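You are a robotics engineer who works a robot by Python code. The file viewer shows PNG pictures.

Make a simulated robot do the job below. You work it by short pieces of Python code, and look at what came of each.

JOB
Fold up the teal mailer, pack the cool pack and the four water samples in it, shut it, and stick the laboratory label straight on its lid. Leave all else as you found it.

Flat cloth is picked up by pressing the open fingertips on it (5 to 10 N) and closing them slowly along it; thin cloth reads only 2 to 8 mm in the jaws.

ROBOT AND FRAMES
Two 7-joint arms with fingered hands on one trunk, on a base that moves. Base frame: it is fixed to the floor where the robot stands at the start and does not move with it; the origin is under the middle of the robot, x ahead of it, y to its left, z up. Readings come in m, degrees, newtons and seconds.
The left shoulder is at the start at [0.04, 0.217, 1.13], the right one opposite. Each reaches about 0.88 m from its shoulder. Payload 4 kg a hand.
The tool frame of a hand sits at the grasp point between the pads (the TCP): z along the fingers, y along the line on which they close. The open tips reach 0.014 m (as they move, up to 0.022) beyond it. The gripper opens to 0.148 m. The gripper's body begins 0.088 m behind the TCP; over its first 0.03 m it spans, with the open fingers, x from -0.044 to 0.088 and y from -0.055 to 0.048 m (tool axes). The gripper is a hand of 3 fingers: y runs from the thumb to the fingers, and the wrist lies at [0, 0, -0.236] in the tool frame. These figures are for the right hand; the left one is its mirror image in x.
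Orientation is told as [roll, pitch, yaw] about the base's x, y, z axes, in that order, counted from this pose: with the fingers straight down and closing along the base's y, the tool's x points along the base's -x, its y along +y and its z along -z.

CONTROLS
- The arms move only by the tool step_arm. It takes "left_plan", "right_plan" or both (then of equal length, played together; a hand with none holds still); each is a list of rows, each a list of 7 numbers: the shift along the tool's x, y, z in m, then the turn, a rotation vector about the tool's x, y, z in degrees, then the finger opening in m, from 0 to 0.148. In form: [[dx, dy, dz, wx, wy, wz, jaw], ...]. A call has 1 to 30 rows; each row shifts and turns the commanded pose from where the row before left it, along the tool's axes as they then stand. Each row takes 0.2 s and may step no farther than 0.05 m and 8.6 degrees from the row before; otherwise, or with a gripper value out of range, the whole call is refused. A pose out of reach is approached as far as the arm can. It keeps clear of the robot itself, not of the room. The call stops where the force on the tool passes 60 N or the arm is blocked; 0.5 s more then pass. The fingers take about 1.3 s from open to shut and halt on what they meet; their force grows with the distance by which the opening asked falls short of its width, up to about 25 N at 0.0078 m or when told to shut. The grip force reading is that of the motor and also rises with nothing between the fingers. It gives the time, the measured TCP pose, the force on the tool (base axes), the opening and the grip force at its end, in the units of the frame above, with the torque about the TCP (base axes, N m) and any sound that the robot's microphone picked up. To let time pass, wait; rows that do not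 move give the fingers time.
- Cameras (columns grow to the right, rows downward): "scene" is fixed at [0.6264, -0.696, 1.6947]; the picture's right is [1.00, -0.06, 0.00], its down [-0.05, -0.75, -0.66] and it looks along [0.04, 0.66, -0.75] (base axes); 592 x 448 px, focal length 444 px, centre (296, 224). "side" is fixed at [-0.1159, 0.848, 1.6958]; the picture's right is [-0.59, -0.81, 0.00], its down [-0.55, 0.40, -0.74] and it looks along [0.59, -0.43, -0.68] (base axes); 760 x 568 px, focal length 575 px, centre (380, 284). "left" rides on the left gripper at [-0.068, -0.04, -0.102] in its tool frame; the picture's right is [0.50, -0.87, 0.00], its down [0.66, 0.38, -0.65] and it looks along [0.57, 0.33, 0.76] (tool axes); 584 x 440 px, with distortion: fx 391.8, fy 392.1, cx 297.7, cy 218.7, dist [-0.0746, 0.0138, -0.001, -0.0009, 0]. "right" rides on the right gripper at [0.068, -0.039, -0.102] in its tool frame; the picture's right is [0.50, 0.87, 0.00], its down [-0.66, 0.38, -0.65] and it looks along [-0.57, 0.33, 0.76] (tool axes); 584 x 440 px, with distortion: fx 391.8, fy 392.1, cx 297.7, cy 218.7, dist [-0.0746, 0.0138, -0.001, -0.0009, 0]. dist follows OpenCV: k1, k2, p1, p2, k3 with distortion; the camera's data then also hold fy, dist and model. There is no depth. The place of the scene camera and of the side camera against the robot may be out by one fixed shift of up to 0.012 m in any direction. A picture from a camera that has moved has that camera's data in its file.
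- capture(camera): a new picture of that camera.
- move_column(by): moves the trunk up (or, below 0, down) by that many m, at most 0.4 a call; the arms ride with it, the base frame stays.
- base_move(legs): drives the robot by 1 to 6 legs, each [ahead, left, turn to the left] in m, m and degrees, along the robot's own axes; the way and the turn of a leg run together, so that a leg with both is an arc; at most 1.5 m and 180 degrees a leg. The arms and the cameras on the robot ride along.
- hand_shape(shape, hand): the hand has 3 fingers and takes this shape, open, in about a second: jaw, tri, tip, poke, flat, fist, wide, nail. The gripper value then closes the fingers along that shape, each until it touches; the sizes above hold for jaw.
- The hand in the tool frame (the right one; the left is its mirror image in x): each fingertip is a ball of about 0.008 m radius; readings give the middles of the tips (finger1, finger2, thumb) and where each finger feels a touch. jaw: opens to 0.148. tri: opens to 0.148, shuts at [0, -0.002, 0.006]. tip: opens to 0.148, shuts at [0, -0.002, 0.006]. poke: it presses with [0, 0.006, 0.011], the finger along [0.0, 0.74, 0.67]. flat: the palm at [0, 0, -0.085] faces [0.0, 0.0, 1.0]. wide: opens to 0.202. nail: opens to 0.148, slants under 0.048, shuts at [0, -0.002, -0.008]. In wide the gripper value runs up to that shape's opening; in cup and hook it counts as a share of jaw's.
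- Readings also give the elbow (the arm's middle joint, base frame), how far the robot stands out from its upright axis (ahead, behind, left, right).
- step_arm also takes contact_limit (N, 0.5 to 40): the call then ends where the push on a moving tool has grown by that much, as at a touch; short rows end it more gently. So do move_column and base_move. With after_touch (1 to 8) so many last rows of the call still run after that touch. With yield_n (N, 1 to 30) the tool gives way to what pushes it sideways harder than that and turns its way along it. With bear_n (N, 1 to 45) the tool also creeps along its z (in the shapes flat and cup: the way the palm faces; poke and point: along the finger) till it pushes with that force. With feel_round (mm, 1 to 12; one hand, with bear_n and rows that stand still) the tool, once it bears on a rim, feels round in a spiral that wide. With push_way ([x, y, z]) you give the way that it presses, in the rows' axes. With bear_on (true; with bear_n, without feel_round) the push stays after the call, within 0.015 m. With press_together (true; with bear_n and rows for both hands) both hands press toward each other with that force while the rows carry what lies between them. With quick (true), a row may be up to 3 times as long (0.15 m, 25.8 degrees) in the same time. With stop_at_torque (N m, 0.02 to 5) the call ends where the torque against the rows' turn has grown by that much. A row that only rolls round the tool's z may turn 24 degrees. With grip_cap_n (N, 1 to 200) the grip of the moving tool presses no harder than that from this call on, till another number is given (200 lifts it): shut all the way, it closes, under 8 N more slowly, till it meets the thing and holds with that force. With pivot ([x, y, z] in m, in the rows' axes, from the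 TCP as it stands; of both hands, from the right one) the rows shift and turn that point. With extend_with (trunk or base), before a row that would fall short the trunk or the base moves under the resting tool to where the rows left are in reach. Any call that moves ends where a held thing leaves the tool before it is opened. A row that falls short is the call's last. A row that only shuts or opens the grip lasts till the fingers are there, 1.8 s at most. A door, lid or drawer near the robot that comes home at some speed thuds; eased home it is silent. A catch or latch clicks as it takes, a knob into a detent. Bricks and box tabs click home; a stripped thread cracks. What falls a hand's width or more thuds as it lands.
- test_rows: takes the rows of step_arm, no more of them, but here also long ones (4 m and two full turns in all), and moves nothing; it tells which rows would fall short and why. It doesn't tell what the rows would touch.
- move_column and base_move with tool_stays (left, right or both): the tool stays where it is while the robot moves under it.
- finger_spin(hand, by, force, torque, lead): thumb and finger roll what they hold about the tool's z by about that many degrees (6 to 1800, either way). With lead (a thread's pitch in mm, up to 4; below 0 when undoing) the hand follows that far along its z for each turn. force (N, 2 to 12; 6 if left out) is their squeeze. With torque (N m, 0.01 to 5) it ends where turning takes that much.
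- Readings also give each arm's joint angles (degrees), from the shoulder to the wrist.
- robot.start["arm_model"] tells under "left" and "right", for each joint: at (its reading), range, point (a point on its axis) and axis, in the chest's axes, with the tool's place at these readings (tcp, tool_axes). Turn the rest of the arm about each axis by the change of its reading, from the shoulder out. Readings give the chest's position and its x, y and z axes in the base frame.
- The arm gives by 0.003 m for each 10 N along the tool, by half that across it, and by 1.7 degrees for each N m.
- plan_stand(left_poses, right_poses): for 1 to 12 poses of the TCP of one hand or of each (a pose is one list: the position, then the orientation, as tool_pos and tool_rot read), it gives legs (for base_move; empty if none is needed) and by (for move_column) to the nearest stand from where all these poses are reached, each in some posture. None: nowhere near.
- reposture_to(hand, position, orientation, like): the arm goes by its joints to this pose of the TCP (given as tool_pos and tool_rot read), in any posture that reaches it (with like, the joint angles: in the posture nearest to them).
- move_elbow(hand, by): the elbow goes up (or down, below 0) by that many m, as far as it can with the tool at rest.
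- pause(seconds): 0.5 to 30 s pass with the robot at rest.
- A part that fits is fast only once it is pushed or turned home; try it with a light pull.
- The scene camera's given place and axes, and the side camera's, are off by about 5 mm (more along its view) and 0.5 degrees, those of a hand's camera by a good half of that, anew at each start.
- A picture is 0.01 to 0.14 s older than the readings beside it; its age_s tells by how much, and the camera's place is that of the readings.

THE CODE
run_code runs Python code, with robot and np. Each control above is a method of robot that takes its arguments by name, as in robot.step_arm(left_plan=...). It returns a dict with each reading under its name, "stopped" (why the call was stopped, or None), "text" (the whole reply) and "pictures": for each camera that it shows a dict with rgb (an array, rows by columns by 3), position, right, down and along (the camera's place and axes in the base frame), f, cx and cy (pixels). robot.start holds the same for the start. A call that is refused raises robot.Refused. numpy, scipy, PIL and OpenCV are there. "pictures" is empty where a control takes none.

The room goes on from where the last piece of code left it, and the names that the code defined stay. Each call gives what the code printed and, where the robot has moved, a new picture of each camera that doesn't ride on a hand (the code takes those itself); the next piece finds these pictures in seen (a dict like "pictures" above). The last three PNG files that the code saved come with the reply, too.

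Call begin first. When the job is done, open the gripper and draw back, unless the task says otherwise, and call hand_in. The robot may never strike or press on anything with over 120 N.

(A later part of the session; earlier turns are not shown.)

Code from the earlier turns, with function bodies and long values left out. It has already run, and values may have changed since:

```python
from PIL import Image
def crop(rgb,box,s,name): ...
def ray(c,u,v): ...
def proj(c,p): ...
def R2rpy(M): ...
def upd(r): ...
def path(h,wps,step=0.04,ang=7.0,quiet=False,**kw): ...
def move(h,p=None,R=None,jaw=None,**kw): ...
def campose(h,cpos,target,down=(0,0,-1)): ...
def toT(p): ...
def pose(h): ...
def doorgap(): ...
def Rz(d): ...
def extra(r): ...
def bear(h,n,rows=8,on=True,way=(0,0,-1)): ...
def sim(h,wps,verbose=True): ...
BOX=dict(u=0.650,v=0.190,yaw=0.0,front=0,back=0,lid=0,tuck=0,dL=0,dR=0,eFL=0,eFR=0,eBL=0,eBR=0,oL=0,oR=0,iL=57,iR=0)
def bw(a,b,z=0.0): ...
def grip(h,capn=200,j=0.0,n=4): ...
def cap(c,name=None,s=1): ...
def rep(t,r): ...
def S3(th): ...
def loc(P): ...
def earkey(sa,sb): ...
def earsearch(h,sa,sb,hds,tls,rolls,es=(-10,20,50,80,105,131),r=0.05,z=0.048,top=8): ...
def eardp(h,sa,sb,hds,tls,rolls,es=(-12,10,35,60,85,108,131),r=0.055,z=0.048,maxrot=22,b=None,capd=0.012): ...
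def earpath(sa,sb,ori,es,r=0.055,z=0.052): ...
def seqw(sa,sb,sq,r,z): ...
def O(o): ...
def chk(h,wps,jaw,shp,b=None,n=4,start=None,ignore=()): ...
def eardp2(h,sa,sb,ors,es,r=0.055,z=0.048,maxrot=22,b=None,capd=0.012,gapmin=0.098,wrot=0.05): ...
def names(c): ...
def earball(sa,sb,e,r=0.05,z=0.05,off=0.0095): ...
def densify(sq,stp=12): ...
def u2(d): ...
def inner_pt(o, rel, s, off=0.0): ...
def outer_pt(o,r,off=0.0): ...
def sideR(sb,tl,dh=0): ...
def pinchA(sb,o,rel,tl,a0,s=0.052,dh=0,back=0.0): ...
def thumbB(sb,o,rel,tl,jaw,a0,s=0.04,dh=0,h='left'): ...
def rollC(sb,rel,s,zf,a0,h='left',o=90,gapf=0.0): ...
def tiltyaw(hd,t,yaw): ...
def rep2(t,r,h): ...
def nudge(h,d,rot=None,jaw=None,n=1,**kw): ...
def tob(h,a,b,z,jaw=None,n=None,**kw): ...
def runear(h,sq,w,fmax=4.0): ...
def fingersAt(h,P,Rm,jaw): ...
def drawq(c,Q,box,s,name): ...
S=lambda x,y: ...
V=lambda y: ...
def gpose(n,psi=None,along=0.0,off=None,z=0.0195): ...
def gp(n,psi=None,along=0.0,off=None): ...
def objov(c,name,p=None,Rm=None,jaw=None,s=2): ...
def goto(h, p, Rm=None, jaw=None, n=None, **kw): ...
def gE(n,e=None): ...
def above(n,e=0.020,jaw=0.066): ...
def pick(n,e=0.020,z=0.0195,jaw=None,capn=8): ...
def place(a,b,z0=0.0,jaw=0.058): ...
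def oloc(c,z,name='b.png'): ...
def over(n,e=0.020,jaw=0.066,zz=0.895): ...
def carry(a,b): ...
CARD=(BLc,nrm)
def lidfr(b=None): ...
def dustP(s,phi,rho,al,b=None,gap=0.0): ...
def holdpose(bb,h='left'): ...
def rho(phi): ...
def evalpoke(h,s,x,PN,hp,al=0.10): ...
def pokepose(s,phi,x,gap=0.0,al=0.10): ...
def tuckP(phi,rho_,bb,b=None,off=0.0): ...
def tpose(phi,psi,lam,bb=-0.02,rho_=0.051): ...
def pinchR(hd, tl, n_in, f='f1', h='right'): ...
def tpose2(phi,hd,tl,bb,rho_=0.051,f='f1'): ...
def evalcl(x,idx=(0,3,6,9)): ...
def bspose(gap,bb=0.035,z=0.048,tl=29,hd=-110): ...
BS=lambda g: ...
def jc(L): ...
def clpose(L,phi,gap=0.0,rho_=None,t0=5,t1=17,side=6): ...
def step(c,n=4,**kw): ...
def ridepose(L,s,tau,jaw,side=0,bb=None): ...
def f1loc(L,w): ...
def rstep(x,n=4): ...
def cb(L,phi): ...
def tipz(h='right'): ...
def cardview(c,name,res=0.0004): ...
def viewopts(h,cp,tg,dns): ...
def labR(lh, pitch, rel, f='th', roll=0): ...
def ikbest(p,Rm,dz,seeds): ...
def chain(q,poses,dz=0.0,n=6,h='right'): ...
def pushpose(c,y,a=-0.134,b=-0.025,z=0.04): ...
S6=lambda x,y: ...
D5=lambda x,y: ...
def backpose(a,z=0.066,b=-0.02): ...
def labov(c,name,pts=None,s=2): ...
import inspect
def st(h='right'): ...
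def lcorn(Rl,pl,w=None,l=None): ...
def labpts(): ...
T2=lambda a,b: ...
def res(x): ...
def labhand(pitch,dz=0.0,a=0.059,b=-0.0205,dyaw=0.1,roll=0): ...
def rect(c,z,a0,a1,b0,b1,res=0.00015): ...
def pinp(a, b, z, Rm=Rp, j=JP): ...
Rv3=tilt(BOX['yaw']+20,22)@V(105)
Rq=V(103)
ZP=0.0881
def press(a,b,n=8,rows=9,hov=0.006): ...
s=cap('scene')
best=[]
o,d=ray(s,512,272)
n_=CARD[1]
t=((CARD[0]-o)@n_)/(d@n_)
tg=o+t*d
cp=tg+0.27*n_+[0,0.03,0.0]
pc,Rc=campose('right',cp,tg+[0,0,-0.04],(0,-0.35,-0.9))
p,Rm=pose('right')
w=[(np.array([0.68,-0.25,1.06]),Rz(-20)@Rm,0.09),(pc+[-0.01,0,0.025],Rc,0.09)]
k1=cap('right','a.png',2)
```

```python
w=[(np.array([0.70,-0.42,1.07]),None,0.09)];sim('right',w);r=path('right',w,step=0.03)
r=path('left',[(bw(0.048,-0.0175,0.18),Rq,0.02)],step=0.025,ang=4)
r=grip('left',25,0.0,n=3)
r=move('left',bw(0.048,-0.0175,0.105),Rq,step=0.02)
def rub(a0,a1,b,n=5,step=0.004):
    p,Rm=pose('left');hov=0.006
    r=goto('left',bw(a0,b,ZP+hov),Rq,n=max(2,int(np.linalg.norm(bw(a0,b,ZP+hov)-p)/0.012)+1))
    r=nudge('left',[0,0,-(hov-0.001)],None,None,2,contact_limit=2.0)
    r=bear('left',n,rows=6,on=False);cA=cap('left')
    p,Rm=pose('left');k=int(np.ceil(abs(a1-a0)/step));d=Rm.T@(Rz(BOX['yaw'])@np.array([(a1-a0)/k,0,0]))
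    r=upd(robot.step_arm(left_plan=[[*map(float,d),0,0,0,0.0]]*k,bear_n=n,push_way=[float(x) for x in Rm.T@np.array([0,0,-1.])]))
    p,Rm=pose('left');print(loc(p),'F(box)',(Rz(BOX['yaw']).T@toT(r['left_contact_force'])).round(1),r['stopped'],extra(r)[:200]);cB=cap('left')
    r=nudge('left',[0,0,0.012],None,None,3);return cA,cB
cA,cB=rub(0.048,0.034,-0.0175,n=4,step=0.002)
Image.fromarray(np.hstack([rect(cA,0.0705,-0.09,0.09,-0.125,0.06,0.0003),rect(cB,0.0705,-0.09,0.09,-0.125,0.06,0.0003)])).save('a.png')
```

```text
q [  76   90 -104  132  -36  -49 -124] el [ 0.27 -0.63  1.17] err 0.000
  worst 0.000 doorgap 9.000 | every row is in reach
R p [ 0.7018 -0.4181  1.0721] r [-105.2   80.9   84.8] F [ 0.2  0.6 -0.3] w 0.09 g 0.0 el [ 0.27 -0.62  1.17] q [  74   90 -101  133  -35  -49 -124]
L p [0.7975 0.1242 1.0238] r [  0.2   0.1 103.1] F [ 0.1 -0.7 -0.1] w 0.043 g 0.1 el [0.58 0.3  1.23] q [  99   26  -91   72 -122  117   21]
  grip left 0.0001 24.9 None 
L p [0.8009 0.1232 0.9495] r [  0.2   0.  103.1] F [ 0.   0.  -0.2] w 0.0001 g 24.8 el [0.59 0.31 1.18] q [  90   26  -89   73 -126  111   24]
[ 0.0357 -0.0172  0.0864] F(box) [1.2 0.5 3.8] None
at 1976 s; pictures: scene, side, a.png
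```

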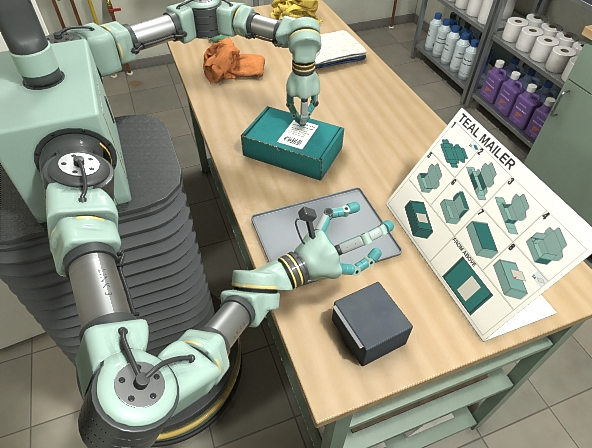

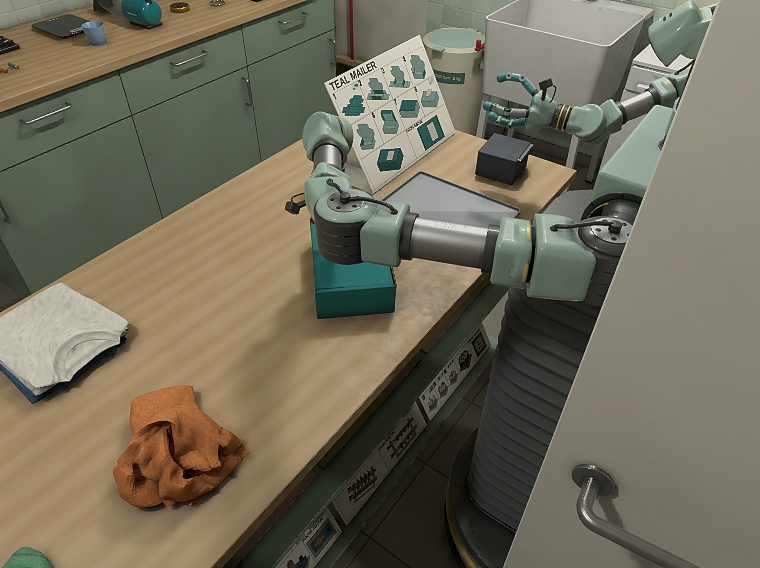

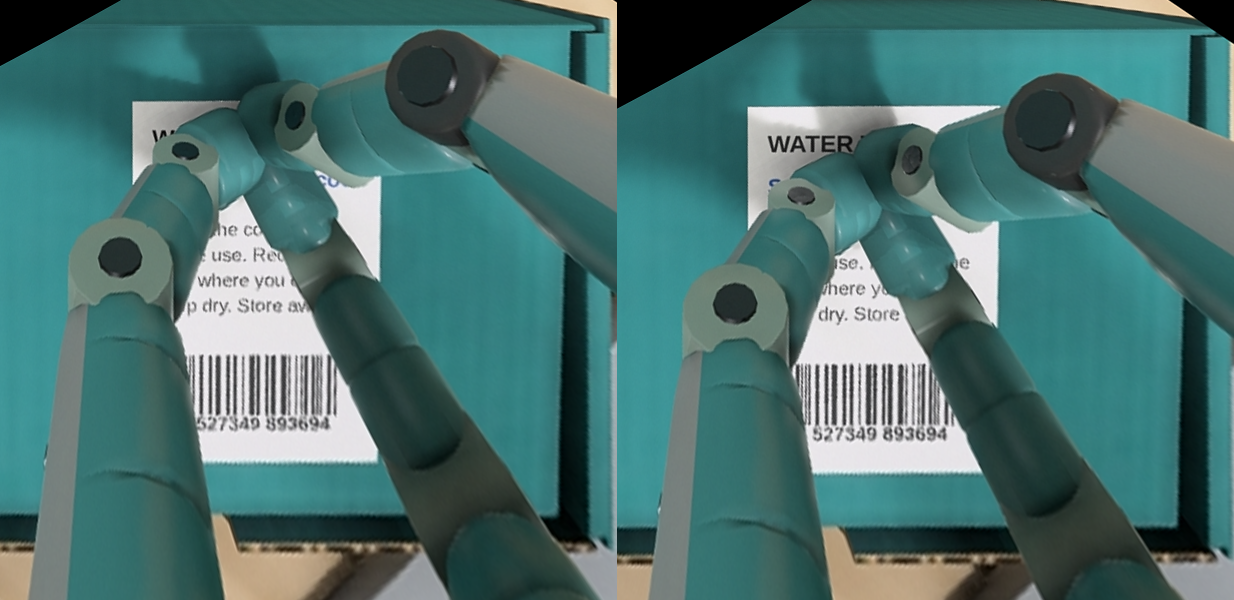

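```python
for b in (-0.0175,0.010,-0.045):
    cA,cB=rub(0.050,-0.050,b,n=5,step=0.004)
w=[(pose('left')[0]+[0,0,0.06],None,0.02),(bw(-0.02,0.05,0.22),Rv3,0.14)]
r=path('left',w,step=0.025,ang=4);print(doorgap())
l10=cap('left','a.png',2);oloc(l10,0.0695,'b.png')
s=cap('scene');crop(s['rgb'],(225,90,365,195),7,'c.png')
```

```text
[-0.0499 -0.0179  0.0831] F(box) [1.  1.  4.7] None 
[-0.049   0.0099  0.084 ] F(box) [2.1 0.9 3.7] None 
[-0.0509 -0.045   0.0845] F(box) [1.8 0.8 4.1] None 
L p [0.7023 0.1292 1.0644] r [-15.  -16.4 106.9] F [ 0.  -0.9 -0.5] w 0.1385 g 0.0 el [0.56 0.31 1.3 ] q [ 111   27 -101  105 -131  126   46]
0.202
at 2011 s; pictures: scene, side, a.png, b.png, c.png
```

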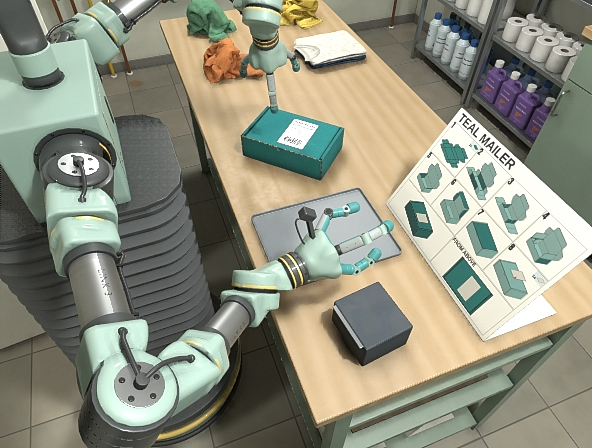

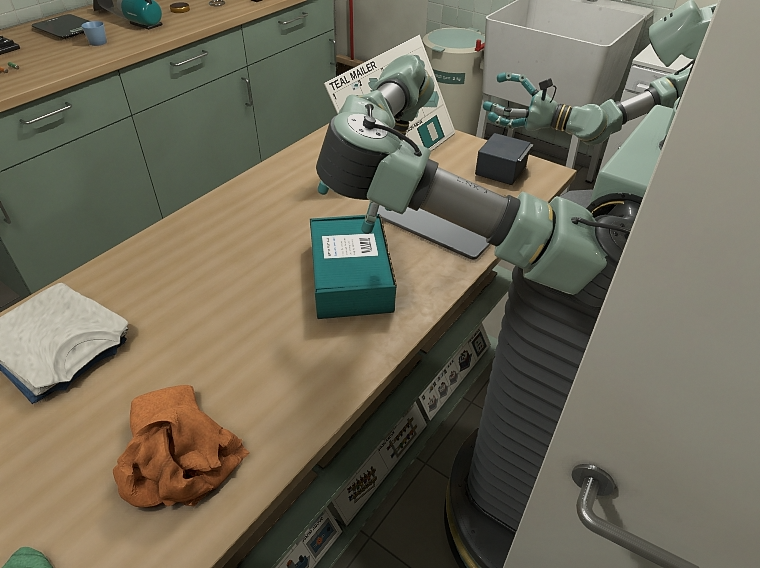

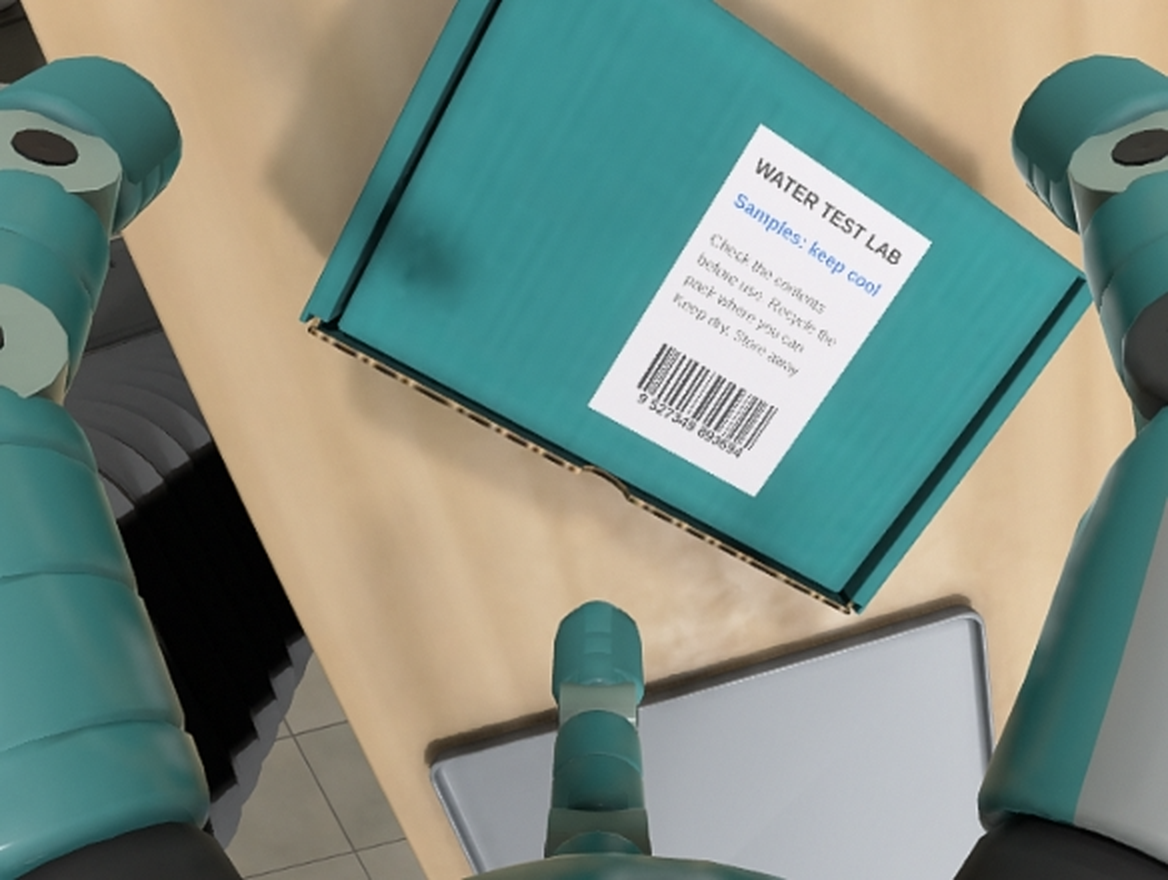

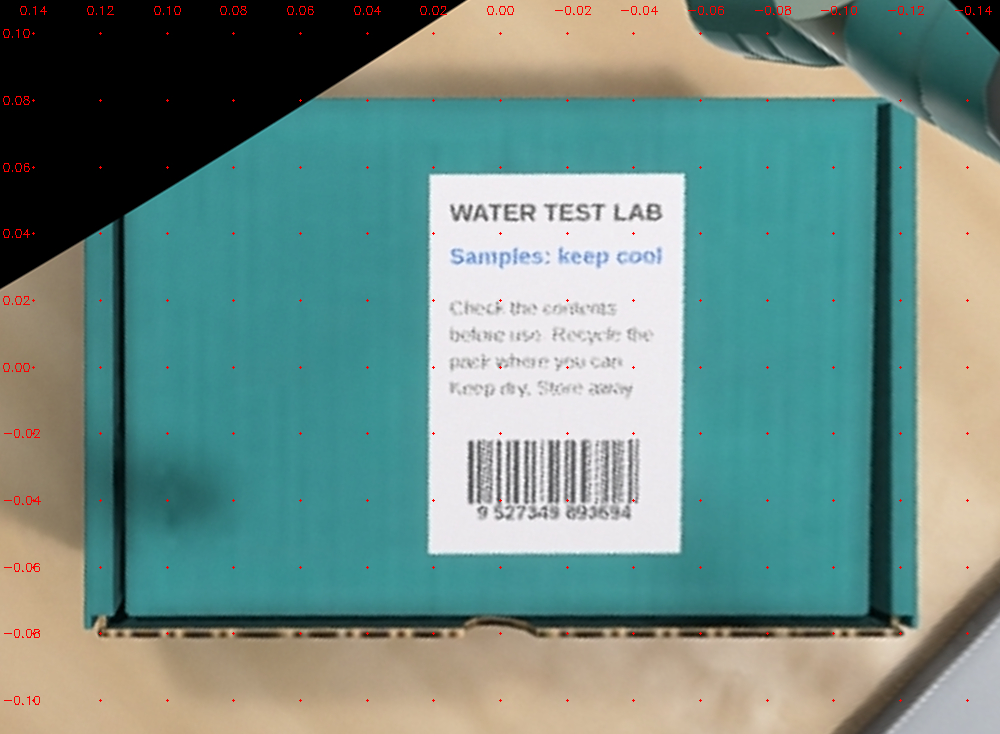

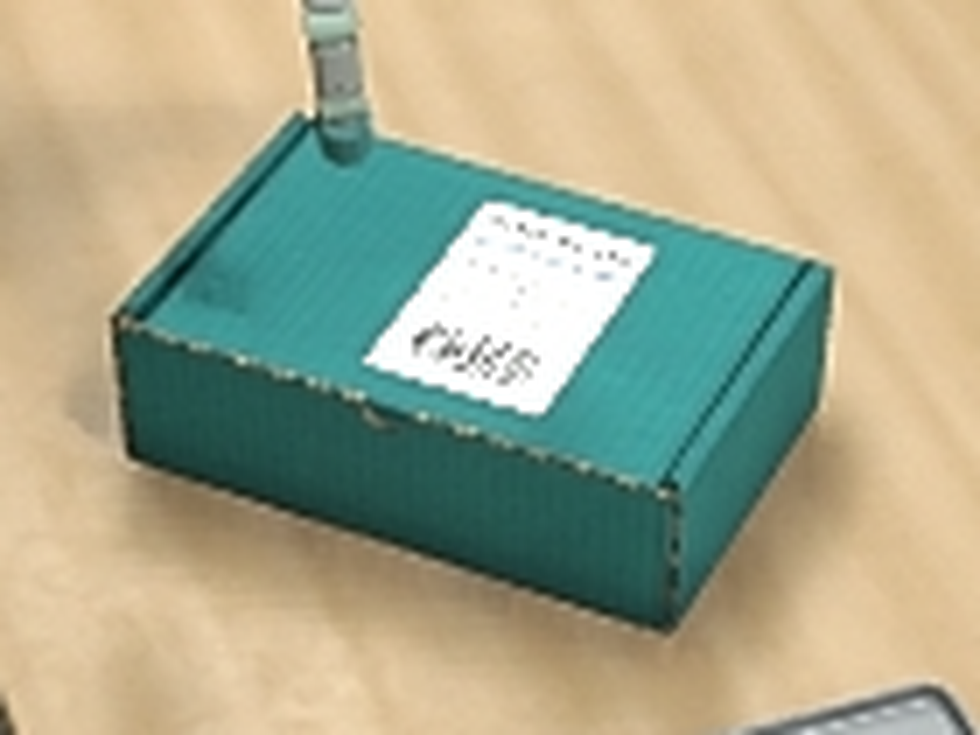

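```python
w=[(np.array([0.70,0.36,1.10]),V(100),0.10)];sim('left',w);r=path('left',w,step=0.03,ang=4);print(doorgap())
w=[(np.array([0.68,-0.50,1.12]),None,0.10)];sim('right',w);r=path('right',w,step=0.03)
r=upd(robot.pause(seconds=10));print(extra(r))
S0=robot.start['pictures'];s=cap('scene');t=cap('side')
Image.fromarray(np.hstack([S0['scene']['rgb'],s['rgb']])).resize((int(1184*1.3),int(448*1.3)),Image.LANCZOS).save('a.png')
Image.fromarray(np.hstack([S0['side']['rgb'],t['rgb']])).save('b.png')
bl=(0.5*S0['scene']['rgb']+0.5*s['rgb']).astype(np.uint8);Image.fromarray(bl).resize((1184,896),Image.LANCZOS).save('c.png')
```

```text
q [ 117   57 -105   85 -118  123   -5] el [0.45 0.46 1.28] err 0.000
  worst 0.000 doorgap 0.146 | every row is in reach
L p [0.7009 0.3588 1.1001] r [-0.1  0.4 99.9] F [-0.2 -0.5 -0.1] w 0.0989 g 0.1 el [0.44 0.46 1.28] q [ 118   57 -106   87 -118  122   -4]
0.144
   q [  78  102  -97  125  -53  -27 -111] el [ 0.19 -0.62  1.19] err 0.000
  worst 0.000 doorgap 9.000 | every row is in reach
R p [ 0.6816 -0.5008  1.1189] r [-105.5   80.8   84.7] F [0.  1.  0.2] w 0.099 g 0.0 el [ 0.19 -0.62  1.19] q [  77  103  -96  126  -55  -27 -109]
at 2025 s; pictures: scene, side, a.png, b.png, c.png
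```

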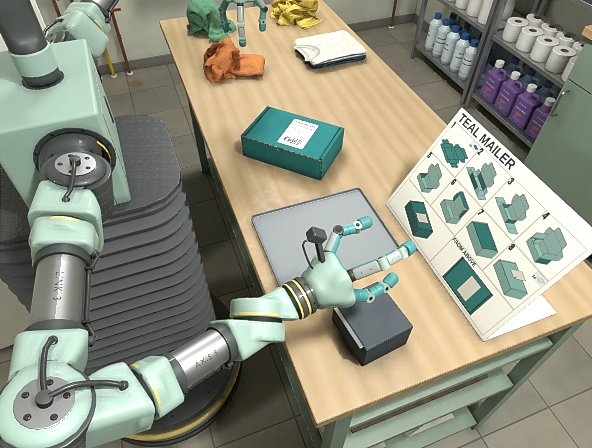

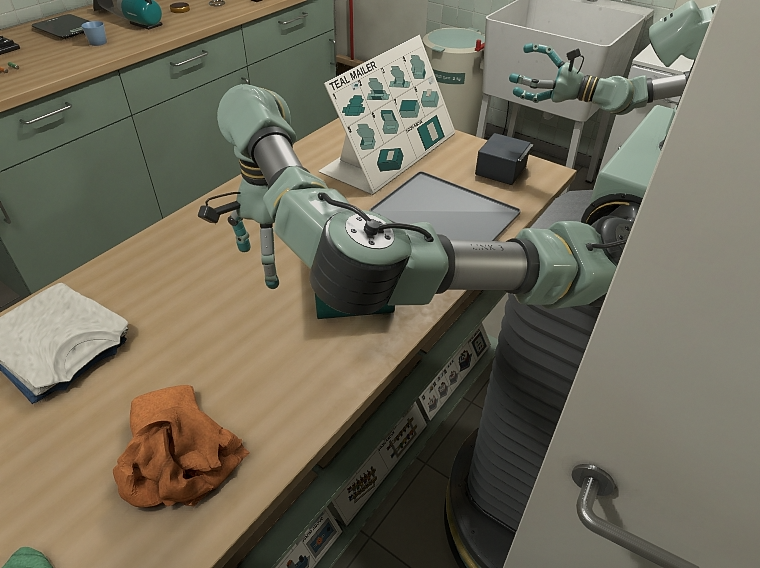

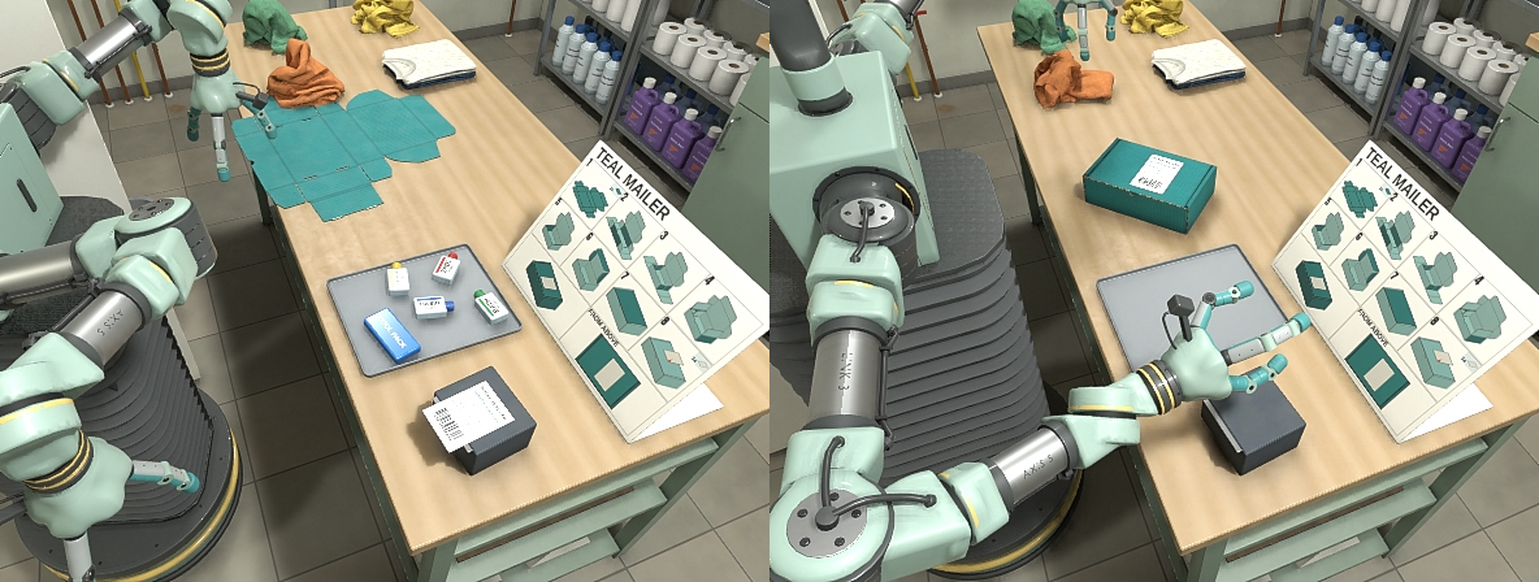

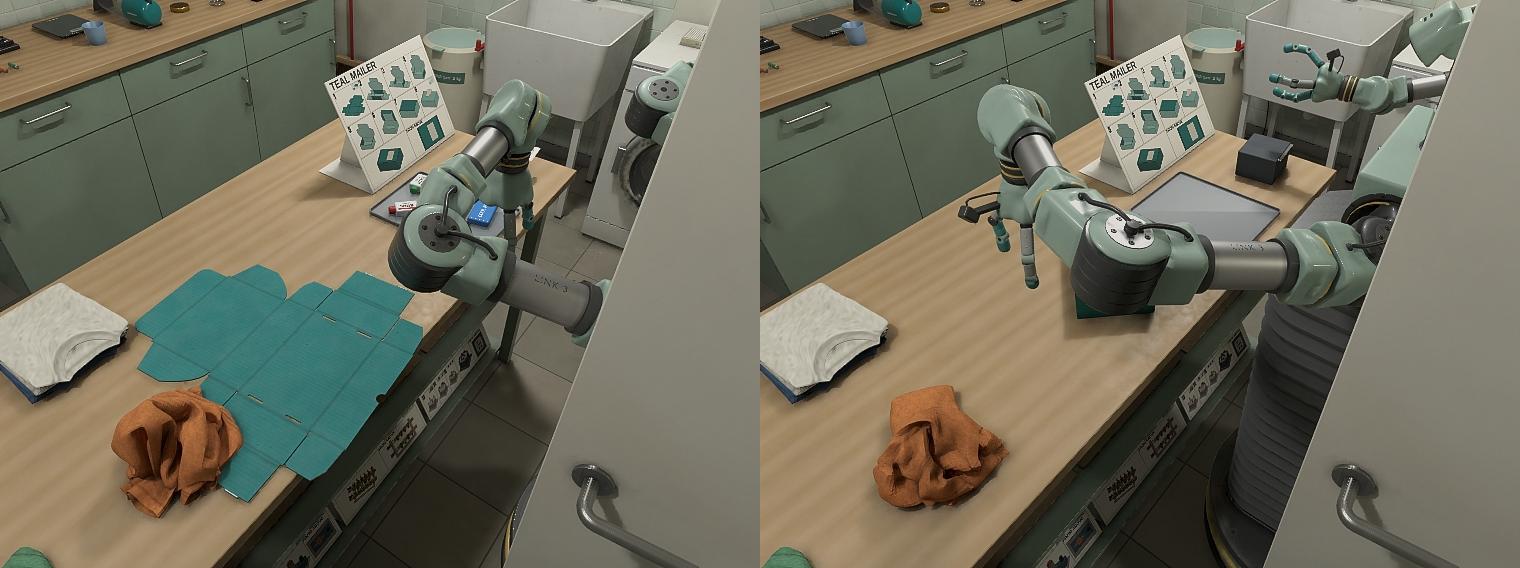

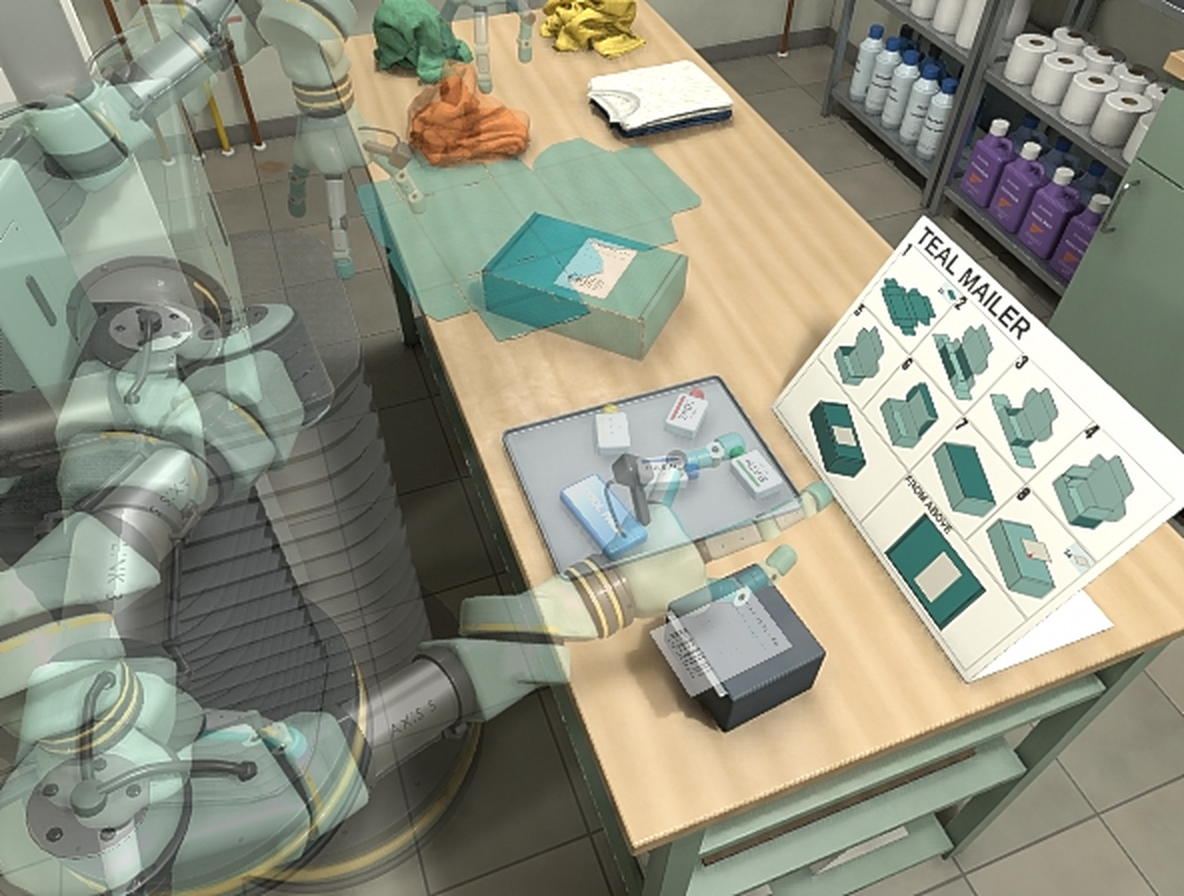

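Request:
hand_in()

```text
Handed in.
```

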